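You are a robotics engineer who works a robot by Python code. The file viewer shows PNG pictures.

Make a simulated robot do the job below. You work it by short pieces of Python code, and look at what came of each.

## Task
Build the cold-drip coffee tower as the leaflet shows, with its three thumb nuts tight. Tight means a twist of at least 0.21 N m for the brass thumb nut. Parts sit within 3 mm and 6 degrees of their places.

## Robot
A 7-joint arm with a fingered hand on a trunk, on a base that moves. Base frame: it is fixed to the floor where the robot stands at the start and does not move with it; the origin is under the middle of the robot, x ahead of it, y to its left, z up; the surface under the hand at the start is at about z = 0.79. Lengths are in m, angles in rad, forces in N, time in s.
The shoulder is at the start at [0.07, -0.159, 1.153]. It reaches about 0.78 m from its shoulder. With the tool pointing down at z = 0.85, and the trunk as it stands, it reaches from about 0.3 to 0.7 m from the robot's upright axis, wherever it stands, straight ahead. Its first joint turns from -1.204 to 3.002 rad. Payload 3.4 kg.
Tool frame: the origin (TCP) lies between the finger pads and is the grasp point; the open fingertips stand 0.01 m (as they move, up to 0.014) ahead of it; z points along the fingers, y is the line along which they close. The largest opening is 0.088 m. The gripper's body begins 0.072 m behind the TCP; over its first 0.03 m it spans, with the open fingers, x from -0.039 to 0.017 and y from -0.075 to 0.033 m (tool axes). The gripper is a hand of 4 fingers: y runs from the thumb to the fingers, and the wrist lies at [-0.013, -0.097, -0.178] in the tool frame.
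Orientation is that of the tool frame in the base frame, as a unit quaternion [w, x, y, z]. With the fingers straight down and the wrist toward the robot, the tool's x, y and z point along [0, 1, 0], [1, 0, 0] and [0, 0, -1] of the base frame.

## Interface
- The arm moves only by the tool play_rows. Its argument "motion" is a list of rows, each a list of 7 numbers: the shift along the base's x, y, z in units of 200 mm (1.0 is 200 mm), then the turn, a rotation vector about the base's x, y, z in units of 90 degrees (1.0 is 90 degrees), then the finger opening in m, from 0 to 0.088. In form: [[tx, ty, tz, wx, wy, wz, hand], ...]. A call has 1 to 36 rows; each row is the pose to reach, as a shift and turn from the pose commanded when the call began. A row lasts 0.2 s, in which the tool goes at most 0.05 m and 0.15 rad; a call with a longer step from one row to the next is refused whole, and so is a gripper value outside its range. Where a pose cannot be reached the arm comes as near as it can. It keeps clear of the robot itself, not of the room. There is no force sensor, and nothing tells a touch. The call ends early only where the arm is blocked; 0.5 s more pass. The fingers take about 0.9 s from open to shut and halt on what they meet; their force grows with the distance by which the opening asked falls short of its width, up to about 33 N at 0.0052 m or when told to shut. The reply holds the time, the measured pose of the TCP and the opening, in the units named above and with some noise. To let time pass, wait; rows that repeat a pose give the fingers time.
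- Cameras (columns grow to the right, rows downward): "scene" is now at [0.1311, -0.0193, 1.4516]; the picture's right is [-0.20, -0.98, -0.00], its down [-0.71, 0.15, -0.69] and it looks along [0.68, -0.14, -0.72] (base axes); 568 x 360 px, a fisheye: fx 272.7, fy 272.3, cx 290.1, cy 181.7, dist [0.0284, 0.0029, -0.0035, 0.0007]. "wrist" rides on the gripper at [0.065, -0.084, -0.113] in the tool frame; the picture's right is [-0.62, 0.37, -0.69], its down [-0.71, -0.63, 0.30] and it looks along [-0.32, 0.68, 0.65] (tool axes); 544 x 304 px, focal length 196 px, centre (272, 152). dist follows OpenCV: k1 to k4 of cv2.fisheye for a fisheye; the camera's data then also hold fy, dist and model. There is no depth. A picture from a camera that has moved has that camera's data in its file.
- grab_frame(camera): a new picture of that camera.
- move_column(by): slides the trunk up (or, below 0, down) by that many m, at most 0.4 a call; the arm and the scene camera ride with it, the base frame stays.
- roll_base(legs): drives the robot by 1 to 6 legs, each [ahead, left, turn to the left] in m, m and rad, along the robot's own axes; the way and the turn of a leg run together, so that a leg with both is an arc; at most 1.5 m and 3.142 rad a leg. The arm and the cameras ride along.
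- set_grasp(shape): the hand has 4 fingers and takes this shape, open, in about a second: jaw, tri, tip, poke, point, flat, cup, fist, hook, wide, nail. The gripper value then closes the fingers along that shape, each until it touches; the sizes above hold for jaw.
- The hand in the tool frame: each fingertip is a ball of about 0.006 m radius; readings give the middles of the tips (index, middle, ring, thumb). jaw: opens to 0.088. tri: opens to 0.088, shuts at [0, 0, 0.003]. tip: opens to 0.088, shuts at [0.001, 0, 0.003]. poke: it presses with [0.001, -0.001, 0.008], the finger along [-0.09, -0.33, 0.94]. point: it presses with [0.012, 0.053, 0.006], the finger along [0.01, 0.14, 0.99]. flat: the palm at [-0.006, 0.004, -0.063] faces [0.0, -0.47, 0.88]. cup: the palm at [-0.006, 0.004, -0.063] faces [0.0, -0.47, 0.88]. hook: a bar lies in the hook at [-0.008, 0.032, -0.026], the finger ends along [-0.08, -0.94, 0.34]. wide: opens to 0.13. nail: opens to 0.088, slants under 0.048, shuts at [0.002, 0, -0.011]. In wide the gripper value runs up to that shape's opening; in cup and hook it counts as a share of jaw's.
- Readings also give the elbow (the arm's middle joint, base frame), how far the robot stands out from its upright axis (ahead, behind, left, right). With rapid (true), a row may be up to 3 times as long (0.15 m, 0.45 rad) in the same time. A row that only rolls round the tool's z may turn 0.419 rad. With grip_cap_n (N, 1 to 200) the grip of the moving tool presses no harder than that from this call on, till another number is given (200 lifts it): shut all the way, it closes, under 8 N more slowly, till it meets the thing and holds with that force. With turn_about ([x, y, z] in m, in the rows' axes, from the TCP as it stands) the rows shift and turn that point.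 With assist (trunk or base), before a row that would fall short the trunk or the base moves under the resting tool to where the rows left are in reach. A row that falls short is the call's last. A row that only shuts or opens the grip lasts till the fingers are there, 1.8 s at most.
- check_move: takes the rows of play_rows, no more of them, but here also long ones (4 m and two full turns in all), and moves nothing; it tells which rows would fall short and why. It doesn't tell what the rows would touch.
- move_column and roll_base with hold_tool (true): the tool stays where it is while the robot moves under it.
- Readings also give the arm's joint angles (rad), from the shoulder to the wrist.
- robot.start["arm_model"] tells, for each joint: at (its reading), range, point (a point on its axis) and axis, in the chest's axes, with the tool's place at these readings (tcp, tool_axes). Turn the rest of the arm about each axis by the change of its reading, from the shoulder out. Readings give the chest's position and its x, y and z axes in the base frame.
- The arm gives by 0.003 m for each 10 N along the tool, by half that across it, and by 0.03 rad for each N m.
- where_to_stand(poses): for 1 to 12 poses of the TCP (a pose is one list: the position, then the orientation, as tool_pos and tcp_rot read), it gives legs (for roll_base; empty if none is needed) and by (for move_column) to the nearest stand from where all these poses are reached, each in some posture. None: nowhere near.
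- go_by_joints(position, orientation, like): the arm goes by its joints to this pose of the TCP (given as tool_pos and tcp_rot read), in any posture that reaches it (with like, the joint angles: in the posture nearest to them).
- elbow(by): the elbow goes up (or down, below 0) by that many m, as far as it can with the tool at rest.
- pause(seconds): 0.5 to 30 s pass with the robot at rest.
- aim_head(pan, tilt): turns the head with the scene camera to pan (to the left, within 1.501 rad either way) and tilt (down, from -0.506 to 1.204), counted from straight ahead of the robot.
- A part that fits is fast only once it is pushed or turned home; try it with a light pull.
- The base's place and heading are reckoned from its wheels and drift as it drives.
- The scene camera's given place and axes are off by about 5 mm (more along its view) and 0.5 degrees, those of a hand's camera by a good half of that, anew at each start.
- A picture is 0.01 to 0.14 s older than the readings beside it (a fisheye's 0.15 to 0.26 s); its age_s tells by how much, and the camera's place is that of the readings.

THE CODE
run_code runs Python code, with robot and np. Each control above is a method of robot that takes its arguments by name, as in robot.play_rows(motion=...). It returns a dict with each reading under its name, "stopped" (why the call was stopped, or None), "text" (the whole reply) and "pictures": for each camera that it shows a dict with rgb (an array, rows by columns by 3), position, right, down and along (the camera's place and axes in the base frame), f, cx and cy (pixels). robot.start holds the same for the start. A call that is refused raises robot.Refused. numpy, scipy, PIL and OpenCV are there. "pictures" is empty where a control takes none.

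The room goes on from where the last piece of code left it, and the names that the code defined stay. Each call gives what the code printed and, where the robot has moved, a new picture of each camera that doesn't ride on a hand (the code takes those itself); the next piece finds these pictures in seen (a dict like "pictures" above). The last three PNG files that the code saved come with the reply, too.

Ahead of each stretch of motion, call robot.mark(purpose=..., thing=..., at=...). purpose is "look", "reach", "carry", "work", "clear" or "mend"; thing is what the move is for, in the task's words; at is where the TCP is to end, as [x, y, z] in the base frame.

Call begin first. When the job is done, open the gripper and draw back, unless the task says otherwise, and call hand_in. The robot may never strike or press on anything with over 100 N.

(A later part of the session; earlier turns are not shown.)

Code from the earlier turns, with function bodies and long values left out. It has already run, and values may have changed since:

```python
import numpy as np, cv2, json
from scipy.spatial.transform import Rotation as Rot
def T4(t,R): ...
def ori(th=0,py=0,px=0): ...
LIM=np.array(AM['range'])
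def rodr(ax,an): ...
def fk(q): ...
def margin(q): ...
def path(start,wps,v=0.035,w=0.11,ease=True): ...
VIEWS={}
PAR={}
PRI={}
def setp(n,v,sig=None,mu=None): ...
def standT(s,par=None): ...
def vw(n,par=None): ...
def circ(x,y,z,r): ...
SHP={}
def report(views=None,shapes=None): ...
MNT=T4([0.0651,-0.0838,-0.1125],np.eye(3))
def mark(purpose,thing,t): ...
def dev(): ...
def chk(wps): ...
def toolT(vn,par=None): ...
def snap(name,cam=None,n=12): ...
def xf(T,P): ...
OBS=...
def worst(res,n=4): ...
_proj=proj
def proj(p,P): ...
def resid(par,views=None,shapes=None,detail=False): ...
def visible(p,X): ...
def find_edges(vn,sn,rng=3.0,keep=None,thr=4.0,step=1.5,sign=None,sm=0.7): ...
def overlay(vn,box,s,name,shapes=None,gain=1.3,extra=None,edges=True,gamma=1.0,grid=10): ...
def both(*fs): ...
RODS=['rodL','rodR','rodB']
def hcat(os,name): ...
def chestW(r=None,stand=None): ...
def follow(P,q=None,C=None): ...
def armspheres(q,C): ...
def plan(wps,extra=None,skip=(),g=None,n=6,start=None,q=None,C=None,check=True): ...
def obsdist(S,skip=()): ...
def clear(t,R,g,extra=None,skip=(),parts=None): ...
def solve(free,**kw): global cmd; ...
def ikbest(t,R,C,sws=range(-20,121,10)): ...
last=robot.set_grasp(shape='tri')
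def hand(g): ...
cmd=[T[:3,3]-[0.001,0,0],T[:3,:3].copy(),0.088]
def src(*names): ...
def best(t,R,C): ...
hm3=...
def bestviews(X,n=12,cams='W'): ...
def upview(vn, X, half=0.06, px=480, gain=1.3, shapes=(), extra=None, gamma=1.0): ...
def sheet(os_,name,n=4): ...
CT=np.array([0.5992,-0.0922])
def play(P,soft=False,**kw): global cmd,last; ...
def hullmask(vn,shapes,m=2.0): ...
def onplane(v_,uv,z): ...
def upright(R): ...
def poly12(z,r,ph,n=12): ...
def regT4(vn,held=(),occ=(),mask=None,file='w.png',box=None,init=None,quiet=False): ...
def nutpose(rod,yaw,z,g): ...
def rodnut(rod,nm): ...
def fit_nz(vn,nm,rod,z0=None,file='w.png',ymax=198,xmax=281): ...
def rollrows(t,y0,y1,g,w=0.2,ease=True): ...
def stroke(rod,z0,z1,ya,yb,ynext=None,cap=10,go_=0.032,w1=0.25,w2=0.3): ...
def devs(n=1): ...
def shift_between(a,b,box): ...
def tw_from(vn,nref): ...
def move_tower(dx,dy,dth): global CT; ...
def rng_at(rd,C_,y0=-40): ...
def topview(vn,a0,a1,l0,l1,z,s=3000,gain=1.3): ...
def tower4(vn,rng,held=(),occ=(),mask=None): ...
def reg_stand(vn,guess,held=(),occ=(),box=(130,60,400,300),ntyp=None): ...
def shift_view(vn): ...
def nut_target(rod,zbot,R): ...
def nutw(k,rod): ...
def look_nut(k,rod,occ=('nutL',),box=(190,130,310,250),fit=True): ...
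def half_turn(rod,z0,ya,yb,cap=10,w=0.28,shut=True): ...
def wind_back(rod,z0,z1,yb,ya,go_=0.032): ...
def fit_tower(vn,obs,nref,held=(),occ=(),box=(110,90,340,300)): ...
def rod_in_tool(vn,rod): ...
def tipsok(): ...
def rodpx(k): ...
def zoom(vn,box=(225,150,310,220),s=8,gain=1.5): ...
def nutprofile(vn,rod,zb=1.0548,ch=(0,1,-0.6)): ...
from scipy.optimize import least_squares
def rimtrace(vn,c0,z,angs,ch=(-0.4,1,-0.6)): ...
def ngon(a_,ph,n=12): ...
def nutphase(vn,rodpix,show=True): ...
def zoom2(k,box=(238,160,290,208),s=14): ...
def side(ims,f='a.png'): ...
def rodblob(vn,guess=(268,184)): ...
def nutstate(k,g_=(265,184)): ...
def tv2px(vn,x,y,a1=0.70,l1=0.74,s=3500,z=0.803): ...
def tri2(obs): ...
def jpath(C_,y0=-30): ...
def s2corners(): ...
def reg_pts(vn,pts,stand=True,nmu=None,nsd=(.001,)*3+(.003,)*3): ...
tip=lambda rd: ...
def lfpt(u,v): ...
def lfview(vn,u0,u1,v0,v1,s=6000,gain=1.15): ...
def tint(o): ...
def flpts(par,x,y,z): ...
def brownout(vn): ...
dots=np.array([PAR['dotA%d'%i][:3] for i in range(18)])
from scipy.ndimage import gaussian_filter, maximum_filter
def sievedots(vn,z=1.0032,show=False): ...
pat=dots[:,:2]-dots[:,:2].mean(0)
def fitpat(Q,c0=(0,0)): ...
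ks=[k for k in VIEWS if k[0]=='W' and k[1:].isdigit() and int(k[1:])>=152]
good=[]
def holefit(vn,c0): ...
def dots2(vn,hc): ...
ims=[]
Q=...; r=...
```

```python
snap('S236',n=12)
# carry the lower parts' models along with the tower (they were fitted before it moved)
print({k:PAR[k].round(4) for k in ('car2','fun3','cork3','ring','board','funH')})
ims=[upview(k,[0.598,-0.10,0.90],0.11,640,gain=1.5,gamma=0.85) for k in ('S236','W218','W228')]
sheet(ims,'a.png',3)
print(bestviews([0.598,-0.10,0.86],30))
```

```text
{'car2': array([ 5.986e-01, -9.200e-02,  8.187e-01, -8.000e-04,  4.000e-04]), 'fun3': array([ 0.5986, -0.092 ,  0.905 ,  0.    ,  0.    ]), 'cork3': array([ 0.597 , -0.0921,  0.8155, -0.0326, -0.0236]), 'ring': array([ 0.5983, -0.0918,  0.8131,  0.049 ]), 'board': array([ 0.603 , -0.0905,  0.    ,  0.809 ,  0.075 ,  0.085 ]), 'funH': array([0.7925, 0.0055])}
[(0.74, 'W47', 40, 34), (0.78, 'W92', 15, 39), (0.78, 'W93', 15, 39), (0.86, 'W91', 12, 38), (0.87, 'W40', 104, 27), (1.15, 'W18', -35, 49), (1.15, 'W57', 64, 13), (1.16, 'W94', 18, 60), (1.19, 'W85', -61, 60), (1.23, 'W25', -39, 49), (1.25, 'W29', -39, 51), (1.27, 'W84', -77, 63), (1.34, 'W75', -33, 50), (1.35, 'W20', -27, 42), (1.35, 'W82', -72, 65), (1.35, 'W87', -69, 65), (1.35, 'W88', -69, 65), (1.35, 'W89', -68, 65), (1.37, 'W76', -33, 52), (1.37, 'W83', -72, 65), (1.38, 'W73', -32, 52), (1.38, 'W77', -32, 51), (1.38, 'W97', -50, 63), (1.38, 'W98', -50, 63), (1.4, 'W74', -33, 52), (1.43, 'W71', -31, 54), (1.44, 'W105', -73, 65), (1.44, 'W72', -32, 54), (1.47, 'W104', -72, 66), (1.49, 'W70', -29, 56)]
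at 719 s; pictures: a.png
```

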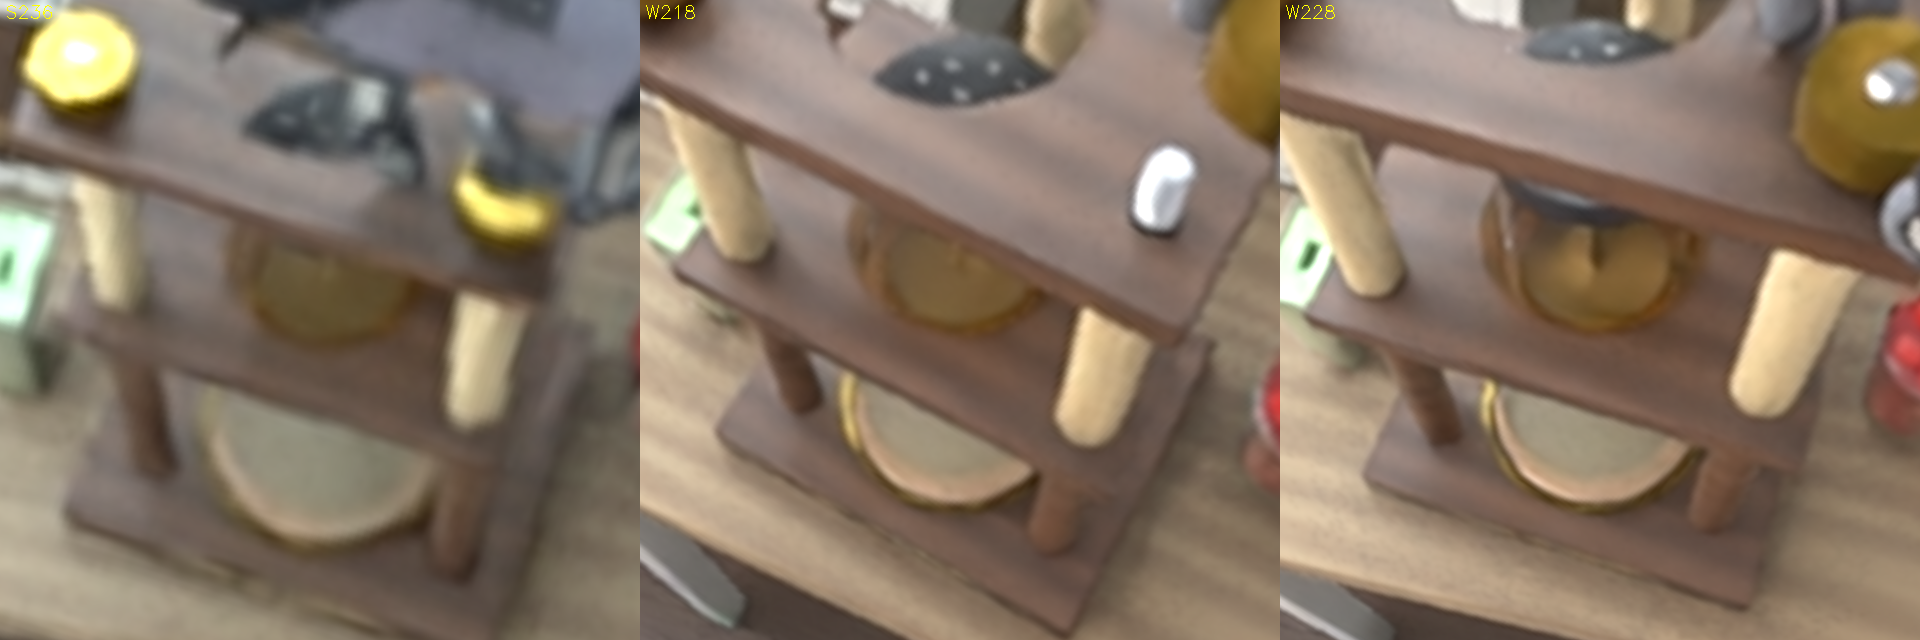

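```python
def camsees(t_,R_,pts):
    T_=T4(t_,R_)@MNT; v_=dict(VIEWS['W235']); v_=dict(rgb=v_['rgb'],f=v_['f'],cx=v_['cx'],cy=v_['cy'],position=T_[:3,3],right=T_[:3,0],down=T_[:3,1],along=T_[:3,2]); uv=_proj(v_,np.array(pts)); d=np.r_[CT,0.9]-T_[:3,3]
    return T_[:3,3].round(3),'az %.0f dist %.2f'%(np.degrees(np.arctan2(d[1],d[0])),np.hypot(*d[:2])),uv.round(0).tolist(),hm3(uv,None)
tp=[np.r_[CT,z] for z in (0.815,0.90,0.945,1.0,1.05)]
for t_,y_ in (((0.52,-0.225,0.87),35),((0.51,-0.20,0.87),25),((0.53,-0.25,0.87),45),((0.50,-0.17,0.87),10)):
    t_=np.array(t_); print(t_,y_,camsees(t_,ori(y_),tp))
    wps=[(cmd[0]+[0,0,0.022],ori(-85),0.04),(cmd[0]+[-0.025,-0.045,0.035],ori(-60),0.05),(np.array([0.505,-0.235,1.02]),ori(-10),0.05),(t_,ori(y_),0.05)]
    plan(wps,skip=('rodR','nutR'))
```

```text
[ 0.52  -0.225  0.87 ] 35 (array([ 0.414, -0.22 ,  0.983]), 'az 33 dist 0.22', [[249.0, 92.0], [299.0, 51.0], [338.0, 19.0], [408.0, -39.0], [513.0, -125.0]], array([ True,  True,  True,  True,  True]))
[('fing/shelfA', 9.9), ('thumb/shelfB', 12.1), ('fing/shelfB', 12.1), ('palm/shelfA', 12.8), ('fing/ltrodR', 22.2), ('thumb/ltrodR', 25.6)] | margin [ 0.33  0.43  1.68 -0.11  0.7   0.42  1.72] | q [ 2.02  0.72  0.39  2.33  0.09  0.61 -1.28] sw 47 | would fall short: row 3, 4 (row 3: joint 4 at its end (1 is at the shoulder); short by 0.026 m and 0.227 rad; another posture of the arm reaches the last pose; with assist the robot looks for a place from which the rows are in reach)
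[ 0.51 -0.2   0.87] 25 (array([ 0.407, -0.177,  0.983]), 'az 21 dist 0.20', [[246.0, 99.0], [298.0, 58.0], [338.0, 26.0], [413.0, -33.0], [527.0, -124.0]], array([ True,  True,  True,  True,  True]))
[('fing/shelfA', -5.6), ('palm/shelfA', -1.1), ('fing/ltrodR', 6.6), ('thumb/shelfB', 12.1), ('fing/shelfB', 12.1), ('fing/spR', 17.5)] | margin [ 0.33  0.43  1.68 -0.11  0.7   0.42  1.92] | q [ 1.96  0.57  0.47  2.38  0.19  0.85 -1.08] sw 48 | would fall short: row 3, 4 (row 3: joint 4 at its end (1 is at the shoulder); short by 0.026 m and 0.227 rad; another posture of the arm reaches the last pose; with assist the robot looks for a place from which the rows are in reach)
[ 0.53 -0.25  0.87] 45 (array([ 0.425, -0.263,  0.983]), 'az 43 dist 0.24', [[254.0, 86.0], [303.0, 46.0], [340.0, 15.0], [405.0, -39.0], [499.0, -116.0]], array([ True,  True,  True,  True,  True]))
[('thumb/shelfB', 12.2), ('fing/shelfB', 12.2), ('fing/shelfA', 25.0), ('thumb/ltrodR', 25.7), ('fing/ltrodR', 26.1), ('palm/shelfA', 35.3)] | margin [ 0.34  0.43  1.68 -0.12  0.7   0.42  1.52] | q [ 2.08  0.82  0.32  2.25  0.06  0.35 -1.48] sw 46 | would fall short: row 3, 4 (row 3: joint 4 at its end (1 is at the shoulder); short by 0.026 m and 0.227 rad; another posture of the arm reaches the last pose; with assist the robot looks for a place from which the rows are in reach)
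[ 0.5  -0.17  0.87] 10 (array([ 0.406, -0.121,  0.983]), 'az 6 dist 0.19', [[243.0, 105.0], [295.0, 64.0], [337.0, 31.0], [417.0, -30.0], [543.0, -128.0]], array([ True,  True,  True,  True,  True]))
[('fing/shelfA', -8.9), ('fing/ltrodR', 2.1), ('palm/shelfA', 2.4), ('thumb/shelfB', 12.1), ('fing/shelfB', 12.1), ('fing/spR', 13.1)] | margin [ 0.33  0.43  1.68 -0.11  0.7   0.42  2.  ] | q [ 1.89  0.36  0.59  2.38  0.41  1.12 -0.82] sw 50 | would fall short: row 3, 4 (row 3: joint 4 at its end (1 is at the shoulder); short by 0.026 m and 0.227 rad; another posture of the arm reaches the last pose; with assist the robot looks for a place from which the rows are in reach)
at 719 s; pictures: scene
```

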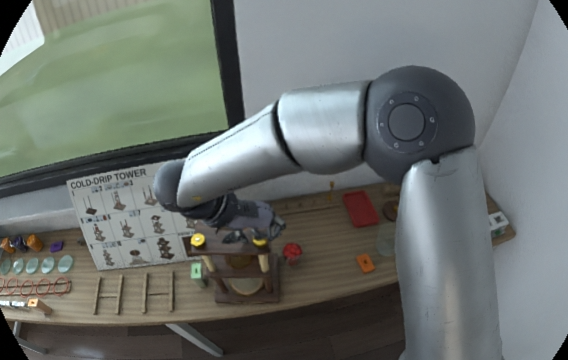

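```python
OBS['berry']=(0.645,-0.234,0.033,0.865)
for t_,y_,px_ in (((0.60,-0.25,0.945),70,0),((0.62,-0.25,0.945),85,0),((0.64,-0.24,0.945),100,0),((0.58,-0.25,0.94),60,0)):
    t_=np.array(t_); R_=ori(y_); print(t_,y_,camsees(t_,R_,tp)[:3])
    wps=[(cmd[0]+[0,0,0.022],ori(-85),0.04),(cmd[0]+[0.02,-0.05,0.035],ori(-55),0.05),(np.array([0.61,-0.265,1.04]),ori(10),0.05),(t_,R_,0.05)]
    plan(wps,skip=('rodR','nutR'))
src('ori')
```

```text
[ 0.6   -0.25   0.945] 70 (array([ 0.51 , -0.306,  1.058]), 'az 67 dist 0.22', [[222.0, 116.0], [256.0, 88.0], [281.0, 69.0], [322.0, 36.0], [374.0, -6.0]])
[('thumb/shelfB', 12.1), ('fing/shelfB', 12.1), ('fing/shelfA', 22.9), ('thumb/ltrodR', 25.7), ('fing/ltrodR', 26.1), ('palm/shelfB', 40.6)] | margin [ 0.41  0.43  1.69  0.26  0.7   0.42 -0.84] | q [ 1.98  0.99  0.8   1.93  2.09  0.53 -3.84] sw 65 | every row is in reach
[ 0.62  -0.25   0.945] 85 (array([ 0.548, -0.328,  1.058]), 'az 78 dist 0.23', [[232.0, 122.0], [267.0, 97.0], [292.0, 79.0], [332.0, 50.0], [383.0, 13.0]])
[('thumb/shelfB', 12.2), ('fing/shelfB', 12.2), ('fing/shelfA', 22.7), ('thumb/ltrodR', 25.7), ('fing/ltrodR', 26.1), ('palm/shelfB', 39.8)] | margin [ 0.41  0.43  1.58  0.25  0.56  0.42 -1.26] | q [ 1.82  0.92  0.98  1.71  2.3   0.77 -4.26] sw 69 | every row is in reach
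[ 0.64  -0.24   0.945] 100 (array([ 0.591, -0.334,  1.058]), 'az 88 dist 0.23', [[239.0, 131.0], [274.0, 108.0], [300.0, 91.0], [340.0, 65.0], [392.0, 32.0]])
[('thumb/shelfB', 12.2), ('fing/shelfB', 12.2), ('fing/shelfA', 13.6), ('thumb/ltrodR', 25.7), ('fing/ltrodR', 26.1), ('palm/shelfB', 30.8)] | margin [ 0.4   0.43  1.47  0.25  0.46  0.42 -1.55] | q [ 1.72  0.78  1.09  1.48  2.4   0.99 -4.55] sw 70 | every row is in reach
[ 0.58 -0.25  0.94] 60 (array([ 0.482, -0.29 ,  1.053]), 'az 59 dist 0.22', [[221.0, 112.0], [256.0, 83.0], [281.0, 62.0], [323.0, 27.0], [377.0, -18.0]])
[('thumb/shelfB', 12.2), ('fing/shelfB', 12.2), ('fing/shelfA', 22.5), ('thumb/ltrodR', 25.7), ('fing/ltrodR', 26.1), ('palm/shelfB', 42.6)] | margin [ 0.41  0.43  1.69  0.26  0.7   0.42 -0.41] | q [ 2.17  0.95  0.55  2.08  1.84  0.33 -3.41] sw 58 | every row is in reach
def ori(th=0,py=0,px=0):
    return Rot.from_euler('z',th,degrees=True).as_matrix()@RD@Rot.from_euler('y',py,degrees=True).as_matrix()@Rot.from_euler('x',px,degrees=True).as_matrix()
at 719 s; pictures: scene
```

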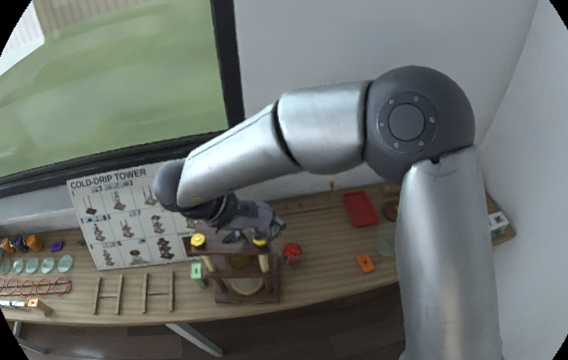

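```python
def T2(dx,dy,dth,c): R_=rodr([0,0,1],np.radians(dth)); c=np.r_[c,0]; return T4(c-R_@c+[dx,dy,0],R_)
c_old=np.array([0.6027,-0.0973]); M_old2new=T2(CT[0]-c_old[0],CT[1]-c_old[1],-3.65,c_old)
def pseudo(vn,new,M_,sid):
    T_=M_@standT(VIEWS[vn]['stand']); piv=np.array([0.6,-0.1,0]); setp('st%d'%sid,np.r_[(xf(T_,piv)-piv)[:2],np.arctan2(T_[1,0],T_[0,0])],[.003,.003,.01])
    VIEWS[new]=dict(VIEWS[vn]); VIEWS[new]['stand']=sid; setp('n_'+new,PAR['n_'+vn],[.002]*3+[.003]*3)
for k in ('W218','W224','W226','W228'): pseudo(k,'W1'+k[1:],M_old2new,100)
# lower parts as circles about the tower axis, to be fitted
th_=np.radians(-8.2); 
setp('cupN',np.r_[CT],[.01,.01]); SHP['cupNf']=(['cupN'],lambda par:np.r_[circ(*par['cupN'],0.943,0.0352),circ(*par['cupN'],0.9475,0.0352)]); SHP['cupNb']=(['cupN'],lambda par:np.r_[circ(*par['cupN'],0.919,0.0263),circ(*par['cupN'],0.993,0.0263)])
setp('svN',np.r_[CT],[.01,.01]); SHP['svN']=(['svN'],lambda par:np.r_[circ(*par['svN'],0.994,0.029),circ(*par['svN'],1.0032,0.029)])
setp('carN',np.r_[CT],[.01,.01]); SHP['carN']=(['carN'],lambda par:np.r_[circ(*par['carN'],0.819,0.0356),circ(*par['carN'],0.823,0.0368),circ(*par['carN'],0.845,0.0351),circ(*par['carN'],0.882,0.0246)])
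SHP['carNr']=(['carN'],lambda par:circ(*par['carN'],0.897,0.027))
setp('corkN',np.r_[CT],[.01,.01]); SHP['corkN']=(['corkN'],lambda par:circ(*par['corkN'],0.8175,0.0438))
setp('ringN',np.r_[CT],[.01,.01]); SHP['ringN']=(['ringN'],lambda par:circ(*par['ringN'],0.8131,0.049))
setp('funN',np.r_[CT],[.01,.01]); SHP['funN']=(['funN'],lambda par:np.r_[circ(*par['funN'],0.894,0.0285),circ(*par['funN'],0.905,0.0294)])
ims=[overlay(k,(130,120,230,215),9,None,shapes=['cupNf','cupNb','svN','carN','corkN','ringN','sw.box','ltrodR'],gain=1.5,edges=False) for k in ('W1218','W1228')]
hcat(ims,'a.png')
```

```text
at 719 s; pictures: a.png
```

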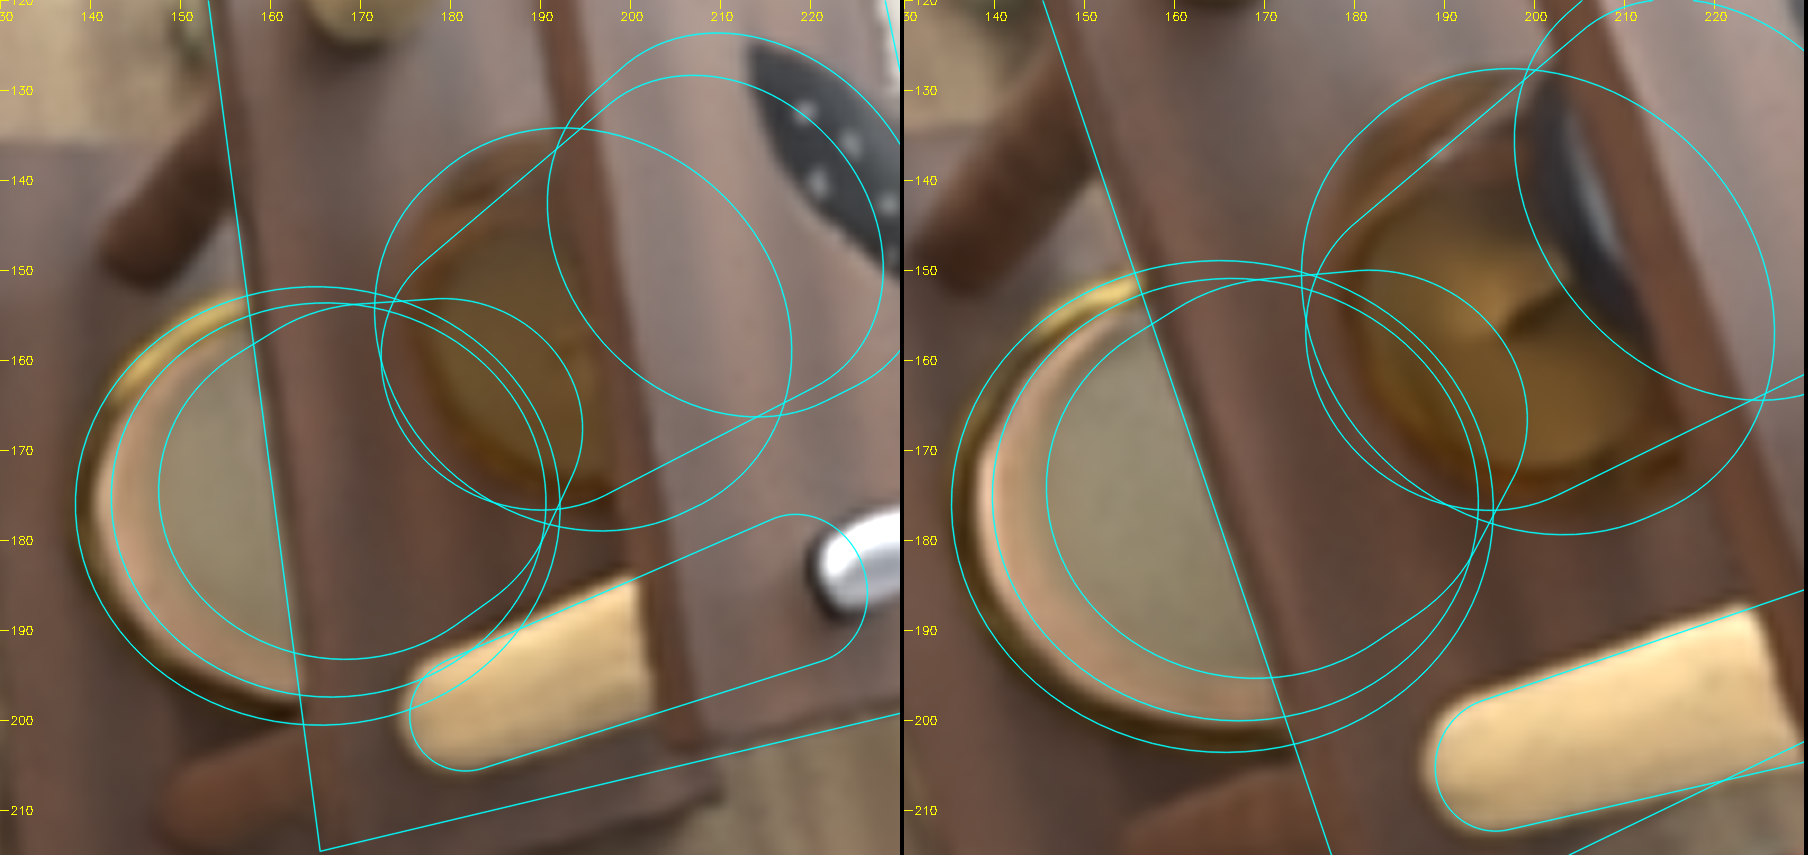

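```python
print({k:PAR[k].round(4) for k in ('sieve','tdisc','knob2','hm','hv')})
def oriH(head,tilt=0,roll=0):
    h=np.radians(head); t=np.radians(tilt); z=np.array([np.cos(h)*np.cos(t),np.sin(h)*np.cos(t),-np.sin(t)]); y=np.array([np.sin(h),-np.cos(h),0]); R_=np.c_[np.cross(y,z),y,z]; return R_@rodr([0,0,1],np.radians(roll))
for k,rd in (('spL','rodL'),('spB','rodB'),('spR','rodR')): OBS[k]=(PAR[rd][0],PAR[rd][1],0.008,0.937)
def towerclear(t_,R_,g_):
    """exact shelves (turned boxes) and spacers"""
    th=PAR['sw'][5]; Q=rodr([0,0,1],-th); out={}
    for k,S in hand(g_).items():
        X=S[:,:3]@R_.T+t_; L=(X-np.r_[CT,0])@Q.T
        for nm,(z0,z1) in dict(sh1=(0.934,0.943),sh2=(1.042,1.052)).items():
            q=np.maximum(np.array([-0.050,-0.0752,z0])-L,L-np.array([0.075,0.0752,z1])); out[k,nm]=float((np.linalg.norm(np.maximum(q,0),axis=1)+np.minimum(q.max(1),0)-S[:,3]).min())
        for rd in RODS: out[k,rd]=float((np.hypot(np.maximum(np.hypot(*(X[:,:2]-PAR[rd][:2]).T)-0.009,0),np.maximum(X[:,2]-1.07,0))-S[:,3]).min())
        out[k,'sieve']=float((np.hypot(np.maximum(np.hypot(*(X[:,:2]-PAR['svN']).T)-0.029,0),np.maximum(np.abs(X[:,2]-0.9985)-0.0046,0))-S[:,3]).min())
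        out[k,'cup']=float((np.hypot(np.hypot(*(X[:,:2]-PAR['cupN']).T)-0.0263,np.maximum(X[:,2]-0.993,0))-S[:,3]).min())
        out[k,'flange']=float((np.hypot(np.maximum(np.hypot(*(X[:,:2]-PAR['cupN']).T)-0.0352,0),np.maximum(X[:,2]-0.948,0))-S[:,3]).min())
    return out
PAR['cupN'][:]=CT+[0.0035,0]; PAR['svN'][:]=CT+[0.004,-0.0006]; C_=chestW()
for head in (90,100,110,120):
  for az in (-25,-35):
    for tilt in (10,):
        R_=oriH(head,tilt); ball=np.r_[PAR['cupN']+0.0323*np.array([np.cos(np.radians(az)),np.sin(np.radians(az))]),0.970]; t_=ball-R_@np.array([0,-0.007,0.003])
        r_=towerclear(t_,R_,0.0); r_.pop(('thumb','cup')); print(head,az,tilt,worst(r_,5),best(t_,R_,C_))
```

```text
{'sieve': array([ 0.5566, -0.3116,  0.7923,  0.8032,  0.0293]), 'tdisc': array([ 0.559 , -0.2187,  0.789 ,  0.794 ,  0.0236]), 'knob2': array([ 0.5607, -0.2208,  0.8385,  0.8501,  0.0061]), 'hm': array([0.0011, 0.0012, 0.0619, 0.0616, 0.0241]), 'hv': array([ 6.8000e-03,  1.2000e-03,  7.1800e-02, -2.6991e+00, -1.6035e+00,
        7.0000e-03])}
90 -25 10 [('fing/rodB', -0.9), ('palm/sh1', 0.5), ('fing/sh1', 2.4), ('fing/cup', 11.8), ('fing/flange', 11.9)] (100, 0.65, [0.75, 0.93, 1.86, 1.86, -1.95, 0.09, 1.27])
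90 -35 10 [('palm/sh1', 1.9), ('fing/sh1', 2.4), ('fing/rodB', 4.5), ('fing/cup', 10.8), ('fing/flange', 11.5)] (100, 0.64, [0.73, 0.94, 1.88, 1.87, -2.05, 0.09, 1.37])
100 -25 10 [('fing/rodB', -4.0), ('palm/sh1', 0.5), ('fing/sh1', 2.4), ('fing/cup', 10.8), ('fing/flange', 11.5)] (90, 0.79, [1.01, 0.91, 1.6, 1.72, 0.39, -0.29, -0.97])
100 -35 10 [('palm/sh1', 0.8), ('fing/rodB', 1.6), ('fing/sh1', 2.4), ('fing/cup', 9.6), ('fing/flange', 11.1)] (90, 0.78, [0.99, 0.93, 1.61, 1.74, 0.37, -0.29, -0.95])
110 -25 10 [('fing/rodB', -7.0), ('palm/sh1', 2.0), ('fing/sh1', 2.4), ('fing/cup', 9.6), ('fing/flange', 11.1)] (90, 0.95, [1.04, 0.84, 1.61, 1.57, 0.01, -0.51, -0.6])
110 -35 10 [('fing/rodB', -1.9), ('palm/sh1', 2.3), ('fing/sh1', 2.4), ('fing/cup', 8.1), ('fing/flange', 10.5)] (90, 0.93, [1.03, 0.86, 1.62, 1.58, -0.0, -0.51, -0.59])
120 -25 10 [('fing/rodB', -7.3), ('fing/sh1', 2.4), ('palm/sh1', 6.1), ('fing/cup', 8.1), ('fing/flange', 10.5)] (80, 1.13, [1.24, 0.74, 1.36, 1.39, 0.13, -0.75, -0.65])
120 -35 10 [('fing/rodB', -6.7), ('fing/sh1', 2.4), ('palm/sh1', 5.9), ('fing/cup', 6.4), ('fing/flange', 10.0)] (80, 1.11, [1.23, 0.76, 1.37, 1.4, 0.13, -0.76, -0.65])
at 719 s; pictures: none, as the robot has not moved
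```

```python
for head in (70,80,90):
  for az in (-25,-35):
    for tilt in (10,18):
        R_=oriH(head,tilt); ball=np.r_[PAR['cupN']+0.0323*np.array([np.cos(np.radians(az)),np.sin(np.radians(az))]),0.976]; t_=ball-R_@np.array([0,-0.007,0.003])
        r_=towerclear(t_,R_,0.0); r_.pop(('thumb','cup')); print(head,az,tilt,worst(r_,5))
R_=oriH(80,12); t_=np.array([0.628,-0.185,0.99])
print([(s_,q_.round(2).tolist()) for s_,q_ in ikbest(t_,R_,C_,sws=range(30,111,15))]); print(camsees(t_,R_,tp)); print(last['joint angles'])
```

```text
70 -25 10 [('fing/rodB', 3.1), ('thumb/sieve', 7.8), ('fing/sh1', 8.4), ('palm/sh1', 8.5), ('thumb/rodB', 12.4)]
70 -25 18 [('fing/rodB', 2.4), ('thumb/sieve', 5.0), ('thumb/rodB', 12.4), ('fing/cup', 12.9), ('fing/sh1', 13.0)]
70 -35 10 [('fing/rodB', 8.3), ('fing/sh1', 8.4), ('thumb/sieve', 9.1), ('palm/sh1', 11.2), ('fing/cup', 12.5)]
70 -35 18 [('thumb/sieve', 6.8), ('fing/rodB', 7.5), ('fing/cup', 12.3), ('fing/sieve', 12.7), ('fing/sh1', 13.0)]
80 -25 10 [('fing/rodB', 1.7), ('palm/sh1', 7.4), ('fing/sh1', 8.4), ('thumb/sieve', 9.1), ('thumb/rodB', 12.2)]
80 -25 18 [('fing/rodB', 0.8), ('thumb/sieve', 6.8), ('thumb/rodB', 12.2), ('fing/cup', 12.3), ('fing/sieve', 12.7)]
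80 -35 10 [('fing/rodB', 6.6), ('fing/sh1', 8.4), ('palm/sh1', 9.6), ('thumb/sieve', 10.0), ('fing/cup', 11.8)]
80 -35 18 [('fing/rodB', 6.0), ('thumb/sieve', 8.3), ('fing/cup', 11.5), ('fing/sieve', 12.0), ('fing/sh1', 13.0)]
90 -25 10 [('fing/rodB', -0.9), ('palm/sh1', 6.4), ('fing/sh1', 8.4), ('thumb/sieve', 10.0), ('fing/cup', 11.8)]
90 -25 18 [('fing/rodB', -1.6), ('thumb/sieve', 8.3), ('fing/cup', 11.5), ('thumb/rodB', 12.0), ('fing/sieve', 12.1)]
90 -35 10 [('fing/rodB', 4.5), ('palm/sh1', 7.5), ('fing/sh1', 8.4), ('thumb/sieve', 10.6), ('fing/cup', 10.8)]
90 -35 18 [('fing/rodB', 3.8), ('thumb/sieve', 9.3), ('fing/cup', 10.4), ('fing/sieve', 11.2), ('fing/sh1', 13.0)]
[(30, [2.02, 0.59, 0.2, 2.06, -1.08, 1.04, 1.18]), (45, [1.93, 0.81, 0.39, 2.06, -1.15, 0.85, 1.06]), (60, [1.75, 1.01, 0.66, 2.06, -1.21, 0.64, 0.94]), (75, [1.37, 1.15, 1.13, 2.06, -1.22, 0.44, 0.79]), (90, [0.79, 1.18, 1.79, 2.06, -1.11, 0.23, 0.52]), (105, [0.32, 1.07, 2.34, 2.06, -0.02, 0.09, -0.72])]
(array([ 0.529, -0.266,  1.077]), 'az 67 dist 0.18', [[268.0, 313.0], [230.0, 282.0], [204.0, 260.0], [162.0, 225.0], [111.0, 183.0]], array([ True,  True,  True,  True,  True]))
[2.377, 0.005, 0.855, 1.742, 2.149, 1.548, -0.422]
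at 719 s; pictures: none, as the robot has not moved
```

```python
RM=oriH(92,12); tLook=np.array([0.634,-0.195,0.992])
def alt(q): q=q.copy(); q[4]+=np.pi if q[4]<0 else -np.pi; q[5]=-q[5]; q[6]+=np.pi if q[6]<0 else -np.pi; return q
def jcheck(qa,qb,g_=0.02,n=21,show=True,skip=()):
    C_=chestW(); res={}; pts=[]
    for f_ in np.linspace(0,1,n):
        q_=qa+(qb-qa)*f_; T_=C_@fk(q_)[0]; r_={**towerclear(T_[:3,3],T_[:3,:3],g_),**clear(T_[:3,3],T_[:3,:3],g_,skip=('shelfA','shelfB')+tuple(skip)),**{('arm',o):v for o,v in obsdist(armspheres(q_,C_)).items()}}
        for k,v in r_.items(): res[k]=min(res.get(k,9),v)
        pts.append(T_[:3,3].round(3).tolist())
    if show: print('   ',worst(res,4),pts[::4])
    return min(res.values())
wps=[(cmd[0]+[0,0,0.022],ori(-85),0.04),(cmd[0]+[0.01,-0.05,0.04],ori(-75),0.03),(np.array([0.60,-0.27,1.10]),ori(-55),0.02)]
q1_=plan(wps,skip=('rodR','nutR'))
for s_,q_ in ikbest(tLook,RM,chestW(),sws=range(30,91,15)):
    for qq in (q_,alt(q_)):
        T_=chestW()@fk(qq)[0]; print(s_,qq.round(2),'m %.2f'%margin(qq),'err',np.linalg.norm(T_[:3,3]-tLook).round(4),'travel',np.abs(qq-q1_).max().round(2)); jcheck(q1_,qq)
print(camsees(tLook,RM,tp))
```

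```text
[('thumb/shelfB', 11.9), ('fing/shelfB', 11.9), ('thumb/ltrodR', 25.5), ('fing/ltrodR', 25.9), ('thumb/cupA', 64.8), ('palm/shelfB', 72.9)] | margin [0.4  0.43 1.69 0.44 0.7  0.42 2.06] | q [ 2.57  0.46  0.71  2.07  1.71  1.36 -0.95] sw 41 | every row is in reach
30 [ 2.01  0.64  0.21  1.88 -1.48  0.95  1.48] m 0.63 err 0.0 travel 3.18
    [('thumb/sh2', 8.2), ('fing/sh2', 20.2), ('fing/sh1', 36.2), ('thumb/sh1', 43.2)] [[0.6, -0.27, 1.1], [0.707, -0.304, 1.113], [0.768, -0.296, 1.131], [0.774, -0.257, 1.123], [0.726, -0.213, 1.073], [0.634, -0.195, 0.992]]
30 [ 2.01  0.64  0.21  1.88  1.66 -0.95 -1.66] m 0.63 err 0.0002 travel 2.31
    [('thumb/sh2', 8.5), ('fing/sh1', 20.5), ('palm/sh2', 23.4), ('fing/sh2', 27.1)] [[0.6, -0.27, 1.1], [0.621, -0.226, 1.037], [0.634, -0.188, 1.0], [0.642, -0.168, 0.984], [0.643, -0.17, 0.983], [0.634, -0.195, 0.992]]
45 [ 1.92  0.84  0.42  1.88 -1.64  0.74  1.47] m 0.63 err 0.0 travel 3.34
    [('thumb/sh2', 0.8), ('fing/sh2', 16.7), ('fing/sh1', 36.2), ('thumb/sh1', 43.2)] [[0.6, -0.27, 1.1], [0.712, -0.289, 1.116], [0.77, -0.275, 1.137], [0.77, -0.239, 1.13], [0.719, -0.204, 1.079], [0.634, -0.195, 0.992]]
45 [ 1.92  0.84  0.42  1.88  1.51 -0.74 -1.67] m 0.63 err 0.0002 travel 2.1
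    [('thumb/sh2', 5.7), ('palm/sh2', 22.5), ('fing/sh2', 24.5), ('fing/sh1', 28.2)] [[0.6, -0.27, 1.1], [0.623, -0.225, 1.043], [0.638, -0.188, 1.008], [0.645, -0.168, 0.992], [0.645, -0.17, 0.989], [0.634, -0.195, 0.992]]
60 [ 1.73  1.02  0.73  1.88 -1.84  0.54  1.53] m 0.63 err 0.0 travel 3.55
    [('thumb/sh2', -7.5), ('fing/sh2', 11.7), ('fing/sh1', 36.2), ('thumb/sh1', 43.2)] [[0.6, -0.27, 1.1], [0.717, -0.267, 1.117], [0.77, -0.241, 1.143], [0.76, -0.209, 1.14], [0.707, -0.188, 1.088], [0.634, -0.195, 0.992]]
60 [ 1.73  1.02  0.73  1.88  1.3  -0.54 -1.61] m 0.63 err 0.0002 travel 1.9
    [('thumb/sh2', -4.3), ('palm/sh2', 15.1), ('fing/sh2', 16.7), ('fing/nutB', 25.8)] [[0.6, -0.27, 1.1], [0.625, -0.219, 1.046], [0.64, -0.18, 1.014], [0.648, -0.16, 0.999], [0.647, -0.166, 0.994], [0.634, -0.195, 0.992]]
75 [ 1.34  1.15  1.22  1.88 -2.2   0.35  1.74] m 0.63 err 0.0 travel 3.9
    [('thumb/sh2', -7.6), ('fing/sh2', 5.0), ('thumb/nutB', 34.0), ('fing/sh1', 36.2)] [[0.6, -0.27, 1.1], [0.721, -0.231, 1.119], [0.764, -0.187, 1.158], [0.739, -0.163, 1.163], [0.686, -0.162, 1.105], [0.634, -0.195, 0.992]]
75 [ 1.34  1.15  1.22  1.88  0.95 -0.35 -1.4 ] m 0.63 err 0.0002 travel 1.71
    [('thumb/sh2', -18.1), ('palm/sh2', -5.8), ('fing/sh2', 1.0), ('fing/nutB', 5.1)] [[0.6, -0.27, 1.1], [0.627, -0.201, 1.046], [0.643, -0.152, 1.019], [0.652, -0.136, 1.009], [0.652, -0.153, 1.002], [0.634, -0.195, 0.992]]
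90 [ 0.81  1.15  1.86  1.88  0.19 -0.23 -0.78] m 0.63 err 0.0002 travel 1.76
    [('thumb/nutB', -20.2), ('thumb/sh2', -14.2), ('palm/sh2', -13.7), ('fing/sh2', -12.9)] [[0.6, -0.27, 1.1], [0.638, -0.169, 1.05], [0.66, -0.106, 1.041], [0.675, -0.1, 1.044], [0.671, -0.139, 1.03], [0.634, -0.195, 0.992]]
90 [ 0.81  1.15  1.86  1.88 -2.95  0.23  2.36] m -0.09 err 0.0 travel 4.66
    [('fing/sh2', -9.1), ('thumb/sh2', 1.6), ('palm/sh2', 11.1), ('fing/nutB', 21.9)] [[0.6, -0.27, 1.1], [0.727, -0.18, 1.132], [0.743, -0.12, 1.205], [0.692, -0.115, 1.218], [0.645, -0.132, 1.133], [0.634, -0.195, 0.992]]
(array([ 0.554, -0.294,  1.079]), 'az 77 dist 0.20', [[262.0, 300.0], [226.0, 268.0], [201.0, 247.0], [163.0, 214.0], [119.0, 176.0]], array([ True,  True,  True,  True,  True]))
at 719 s; pictures: scene
```

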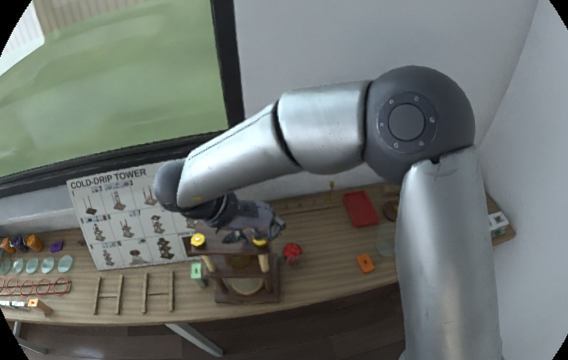

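```python
from scipy.spatial.transform import Slerp
def slerp(Ra,Rb,f): return Slerp([0,1],Rot.from_matrix([Ra,Rb]))(f).as_matrix()
def plan2(wps,g=None,skip=(),check=True,every=0):
    P=path(cmd,wps,0.01,0.04); C_=chestW(); Q=np.array(follow(P)); res={}
    for (t_,R_,gg),qq in zip(P,Q):
        gg=gg if g is None else g
        r_={**towerclear(t_,R_,gg),**clear(t_,R_,gg,skip=('shelfA','shelfB','cupA','car','rodL','rodR','rodB','ltrodL','ltrodR','ltrodB')+tuple(skip)),**{('arm',o):v for o,v in obsdist(armspheres(qq,C_)).items()}}
        for k,v in r_.items():
            if k[1] not in skip: res[k]=min(res.get(k,9),v)
    print(worst(res,6),'| margin',np.minimum(Q-LIM[:,0],LIM[:,1]-Q).min(0).round(2),'| q',Q[-1].round(2),'maxstep %.2f'%np.abs(np.diff(Q,axis=0)).max(),'min|q6| %.2f'%np.abs(Q[:,5]).min(),'|',chk(wps) if check else '')
    return Q
print(np.degrees(Rot.from_matrix(RM@ori(-85).T).as_rotvec()))
for Rmid,tm in ((slerp(ori(-55),RM,0.5),(0.63,-0.29,1.04)),(ori(-10)@rodr([0,1,0],np.radians(35)),(0.63,-0.29,1.04)),(oriH(60,50,-20),(0.63,-0.29,1.04))):
    wps=[(cmd[0]+[0,0,0.022],ori(-85),0.04),(cmd[0]+[0.01,-0.05,0.04],ori(-75),0.03),(np.array([0.60,-0.275,1.09]),slerp(ori(-60),Rmid,0.3),0.02),(np.array(tm),Rmid,0.01),(tLook+[0,-0.03,0.005],slerp(Rmid,RM,0.85),0.0),(tLook,RM,0.0)]
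    Q=plan2(wps,skip=('rodR','nutR'))
```

```text
[ 63.55442042 -56.22820142  72.13277073]
[('thumb/sh2', 12.2), ('fing/sh2', 13.5), ('fing/sh1', 36.6), ('thumb/sh1', 42.8), ('thumb/sieve', 58.8), ('fing/sieve', 61.2)] | margin [0.35 0.43 1.25 0.25 0.7  0.42 1.66] | q [ 1.27  1.16  1.31  1.88  0.87 -0.32 -1.34] maxstep 0.12 min|q6| 0.01 | every row is in reach
[('thumb/sh2', 12.2), ('fing/sh2', 13.5), ('fing/sh1', 36.6), ('thumb/sh1', 42.8), ('thumb/sieve', 58.8), ('fing/sieve', 61.2)] | margin [0.33 0.43 1.69 0.22 0.7  0.42 1.4 ] | q [ 1.72  1.03  0.74  1.88  1.29 -0.53 -1.61] maxstep 0.05 min|q6| 0.01 | every row is in reach
[('thumb/sh2', 12.2), ('fing/sh2', 13.5), ('fing/sh1', 36.6), ('thumb/sh1', 42.8), ('thumb/sieve', 58.8), ('fing/sieve', 61.2)] | margin [0.3  0.43 0.45 0.11 0.7  0.42 2.02] | q [ 0.6   1.11  2.12  1.88 -0.29 -0.24 -0.36] maxstep 0.20 min|q6| 0.00 | every row is in reach
at 719 s; pictures: scene
```

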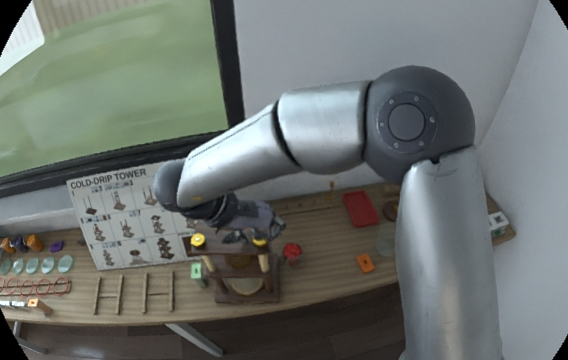

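```python
Rmid=ori(-10)@rodr([0,1,0],np.radians(35))
wps=[(cmd[0]+[0,0,0.022],ori(-85),0.04),(cmd[0]+[0.01,-0.05,0.04],ori(-75),0.03),(np.array([0.60,-0.275,1.09]),slerp(ori(-60),Rmid,0.3),0.02),(np.array([0.63,-0.29,1.04]),Rmid,0.01),(tLook+[0,-0.03,0.005],slerp(Rmid,RM,0.85),0.0),(tLook,RM,0.0)]
mark('mend','amber cup',tLook); P_=path(cmd,wps,0.035,0.12); play(P_+[P_[-1]],grip_cap_n=8); dev(); print(last['joint angles'],last['fingertips']); snap('W237',n=20)
o_=overlay('W237',(90,110,330,304),8,'a.png',shapes=[],gain=1.4)
```

```text
t 724.1 pos [ 0.6352 -0.1924  0.9931] err mm [1.2 2.6 1.1] mrad [-2. -1.  2.] open 0.0001 stopped None
  actual [ 0.6349 -0.192   0.9919] dev mm [ 0.9  3.  -0.1] mrad [-3.3 -0.2  2.1]
[1.59, 1.077, 0.92, 1.885, 1.201, -0.435, -1.571] [[0.0065, 0.004, 0.0033], [-0.0082, 0.0019, 0.0036], [-0.0204, -0.0061, -0.0521], [0.0003, -0.0021, 0.0019]]
at 724 s; pictures: scene, a.png
```

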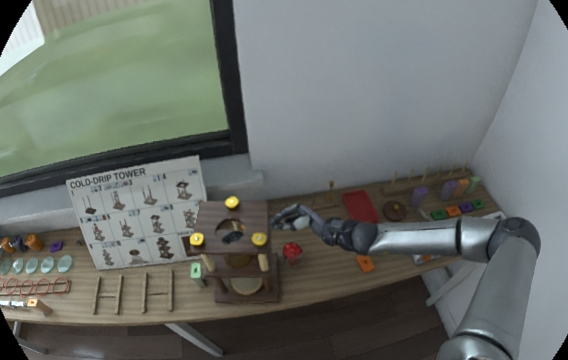

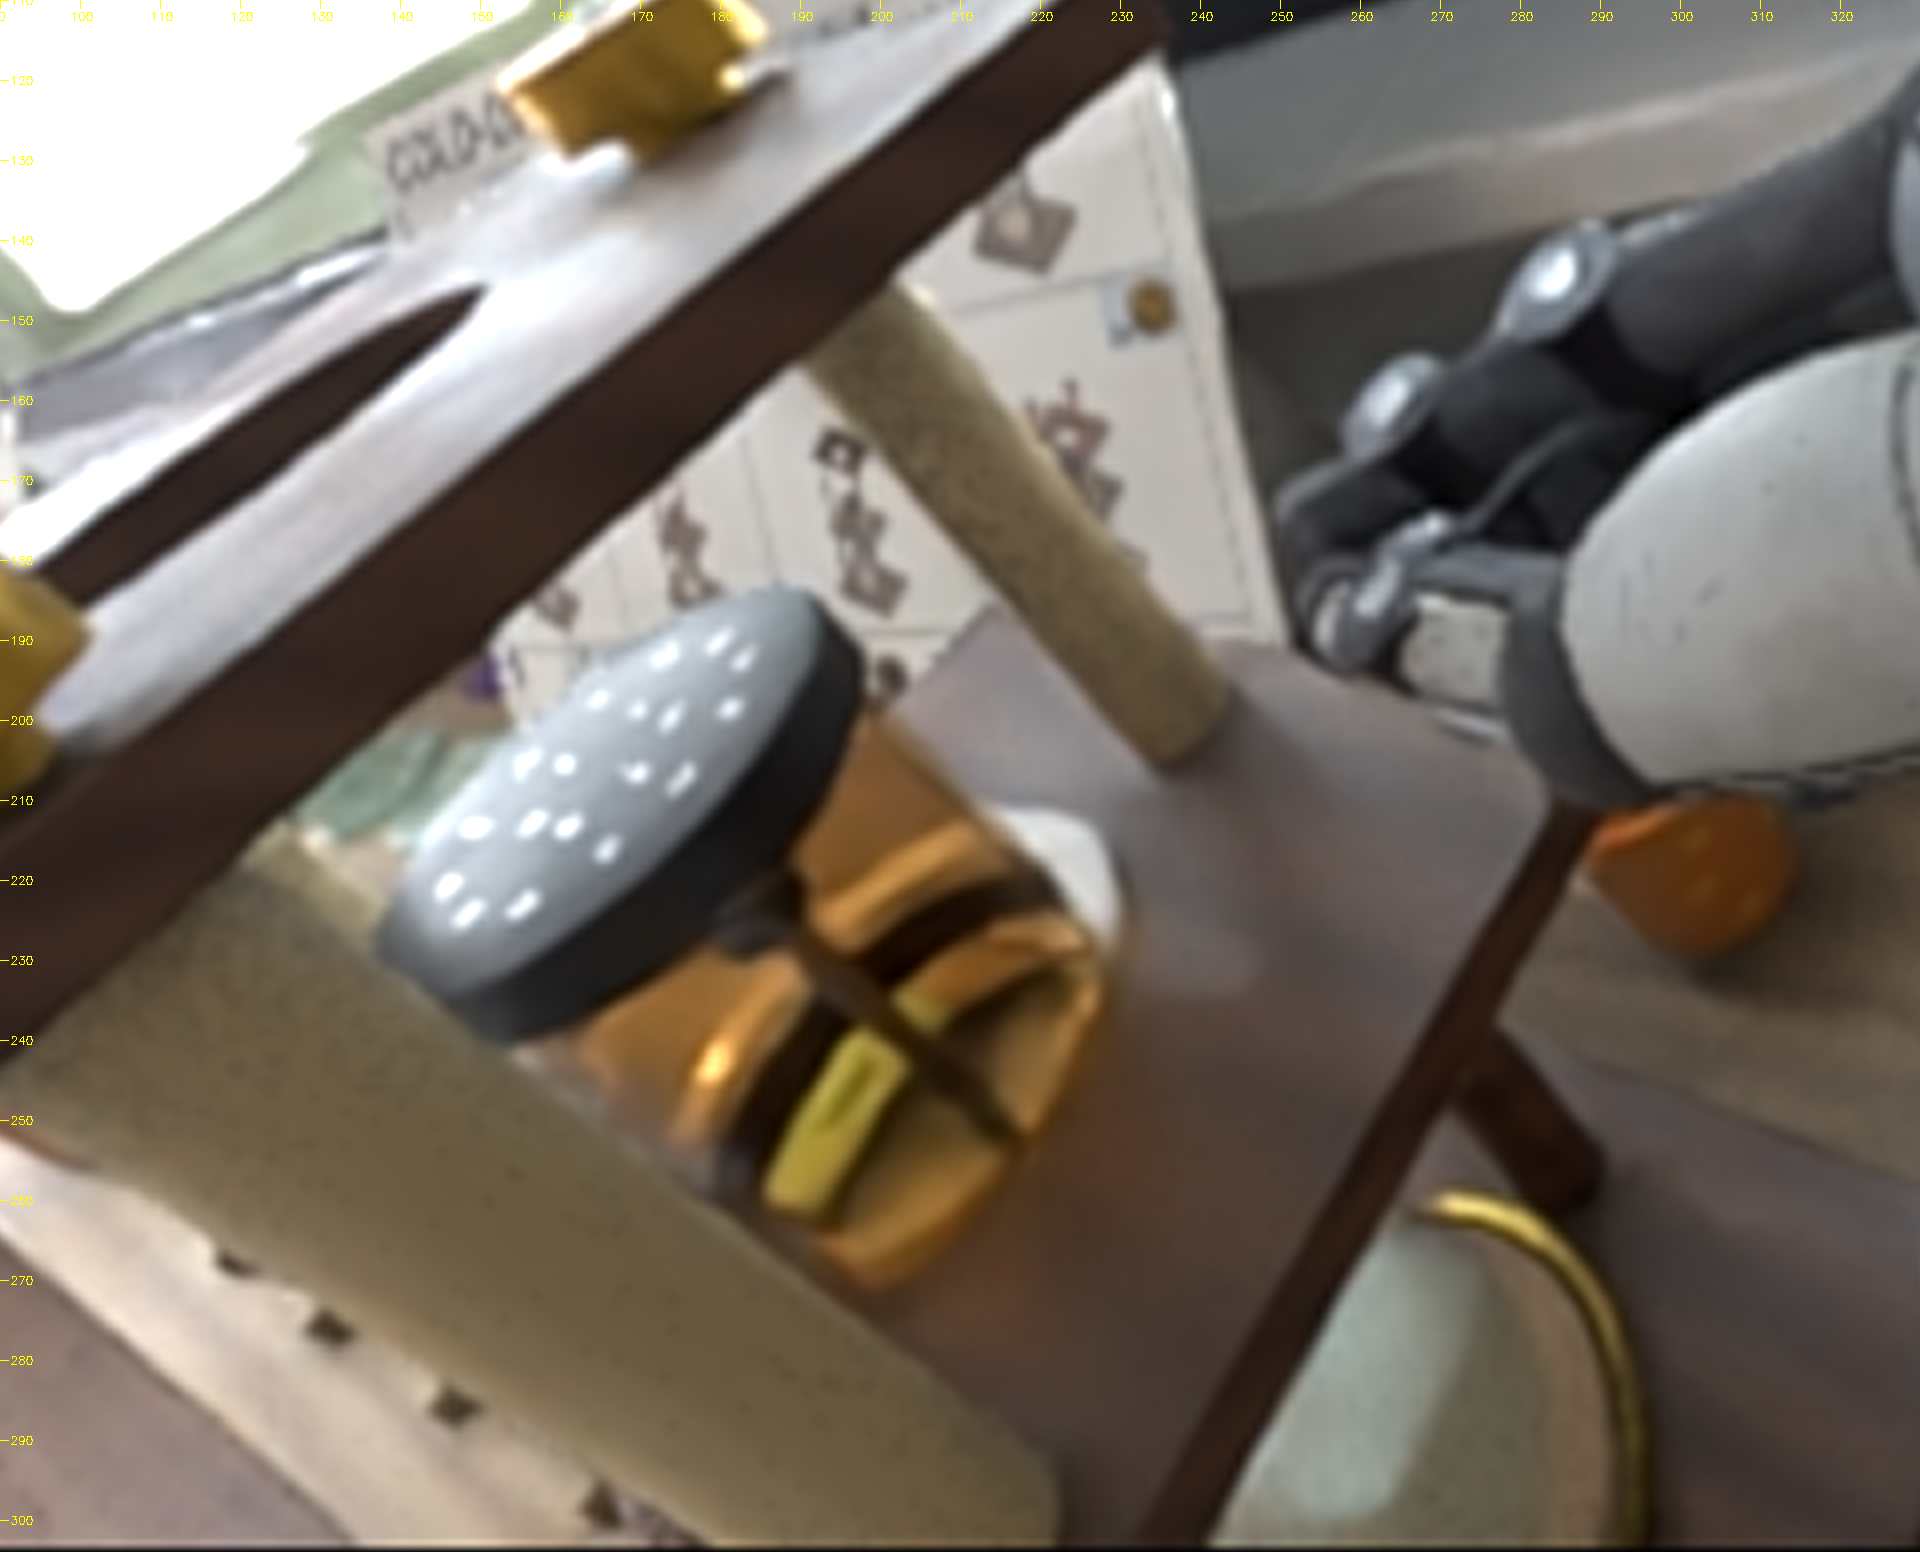

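```python
def regside(vn,init=None,occ=('cupNb','svN','cupNf','nL','nB','nR'),quiet=False):
    setp('n_'+vn,np.zeros(6) if init is None else init,[.003]*3+[.004]*3,mu=[0]*6); occ=list(occ)
    def edges(rng):
        m0=both(hm3,hullmask(vn,['nL','nB','nR'],2))
        front=hullmask(vn,['ltrodR'],2); top=hullmask(vn,['s2.box'],2); mid=hullmask(vn,['cupNb','svN','cupNf'],3)
        find_edges(vn,'ltrodR',rng,thr=4,keep=both(m0,top),step=2.0)
        find_edges(vn,'ltrodB',rng,thr=4,keep=both(m0,both(top,mid)),step=1.5)
        find_edges(vn,'sw.box',rng,thr=4,keep=both(m0,both(both(front,mid),hullmask(vn,['ltrodB'],2))),step=2.5)
        find_edges(vn,'s2.box',rng,thr=6,keep=m0,step=2.5); find_edges(vn,'s2.top',rng,thr=6,keep=m0,step=2.5)
    sh=['ltrodR','ltrodB','sw.box','s2.box','s2.top']; res=[]; n0=PAR['n_'+vn].copy()
    for d_ in ((0,0),(2,0),(-2,0),(0,2),(0,-2),(2,2),(-2,-2),(2,-2),(-2,2)):
        PAR['n_'+vn][:]=n0+[d_[0]*.001,d_[1]*.001,0,0,0,0]
        for rng in (2.5,1.5): edges(rng); solve(['n_'+vn],views=[vn],shapes=sh,show=False)
        r_=np.concatenate(list(resid(PAR,[vn],sh).values())); res.append((np.sum(np.abs(r_)<1.0),PAR['n_'+vn].copy()))
        if init is not None: break
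    res.sort(key=lambda r:-r[0]); PAR['n_'+vn][:]=res[0][1]; edges(1.2); solve(['n_'+vn],views=[vn],shapes=sh,show=False)
    if not quiet: report(views=[vn])
    print('inl',[r[0] for r in res[:3]],'n',(PAR['n_'+vn]*1000).round(1),'tool-cmd',((toolT(vn)[:3,3]-VIEWS[vn]['cmd'][0])*1000).round(1))
regside('W237')
o_=overlay('W237',(60,90,300,304),8,'a.png',shapes=['ltrodR','ltrodB','sw.box','s2.box','s2.top','s2.big','sw.big','cupNb','cupNf','svN','carN','corkN','ringN','nB','nR'],gain=1.4)
```

```text
('W237', 'ltrodR') 74 mean 0.27 mad 0.52; ('W237', 'ltrodB') 90 mean -0.02 mad 0.19; ('W237', 'sw.box') 45 mean -0.02 mad 0.14; ('W237', 's2.box') 147 mean 0.27 mad 0.33; ('W237', 's2.top') 148 mean -0.31 mad 0.38; 
inl [np.int64(438), np.int64(421), np.int64(402)] n [-1.5  3.9  1.   7.4 13.4  0.3] tool-cmd [ 0.3  3.6 -3. ]
at 724 s; pictures: a.png
```

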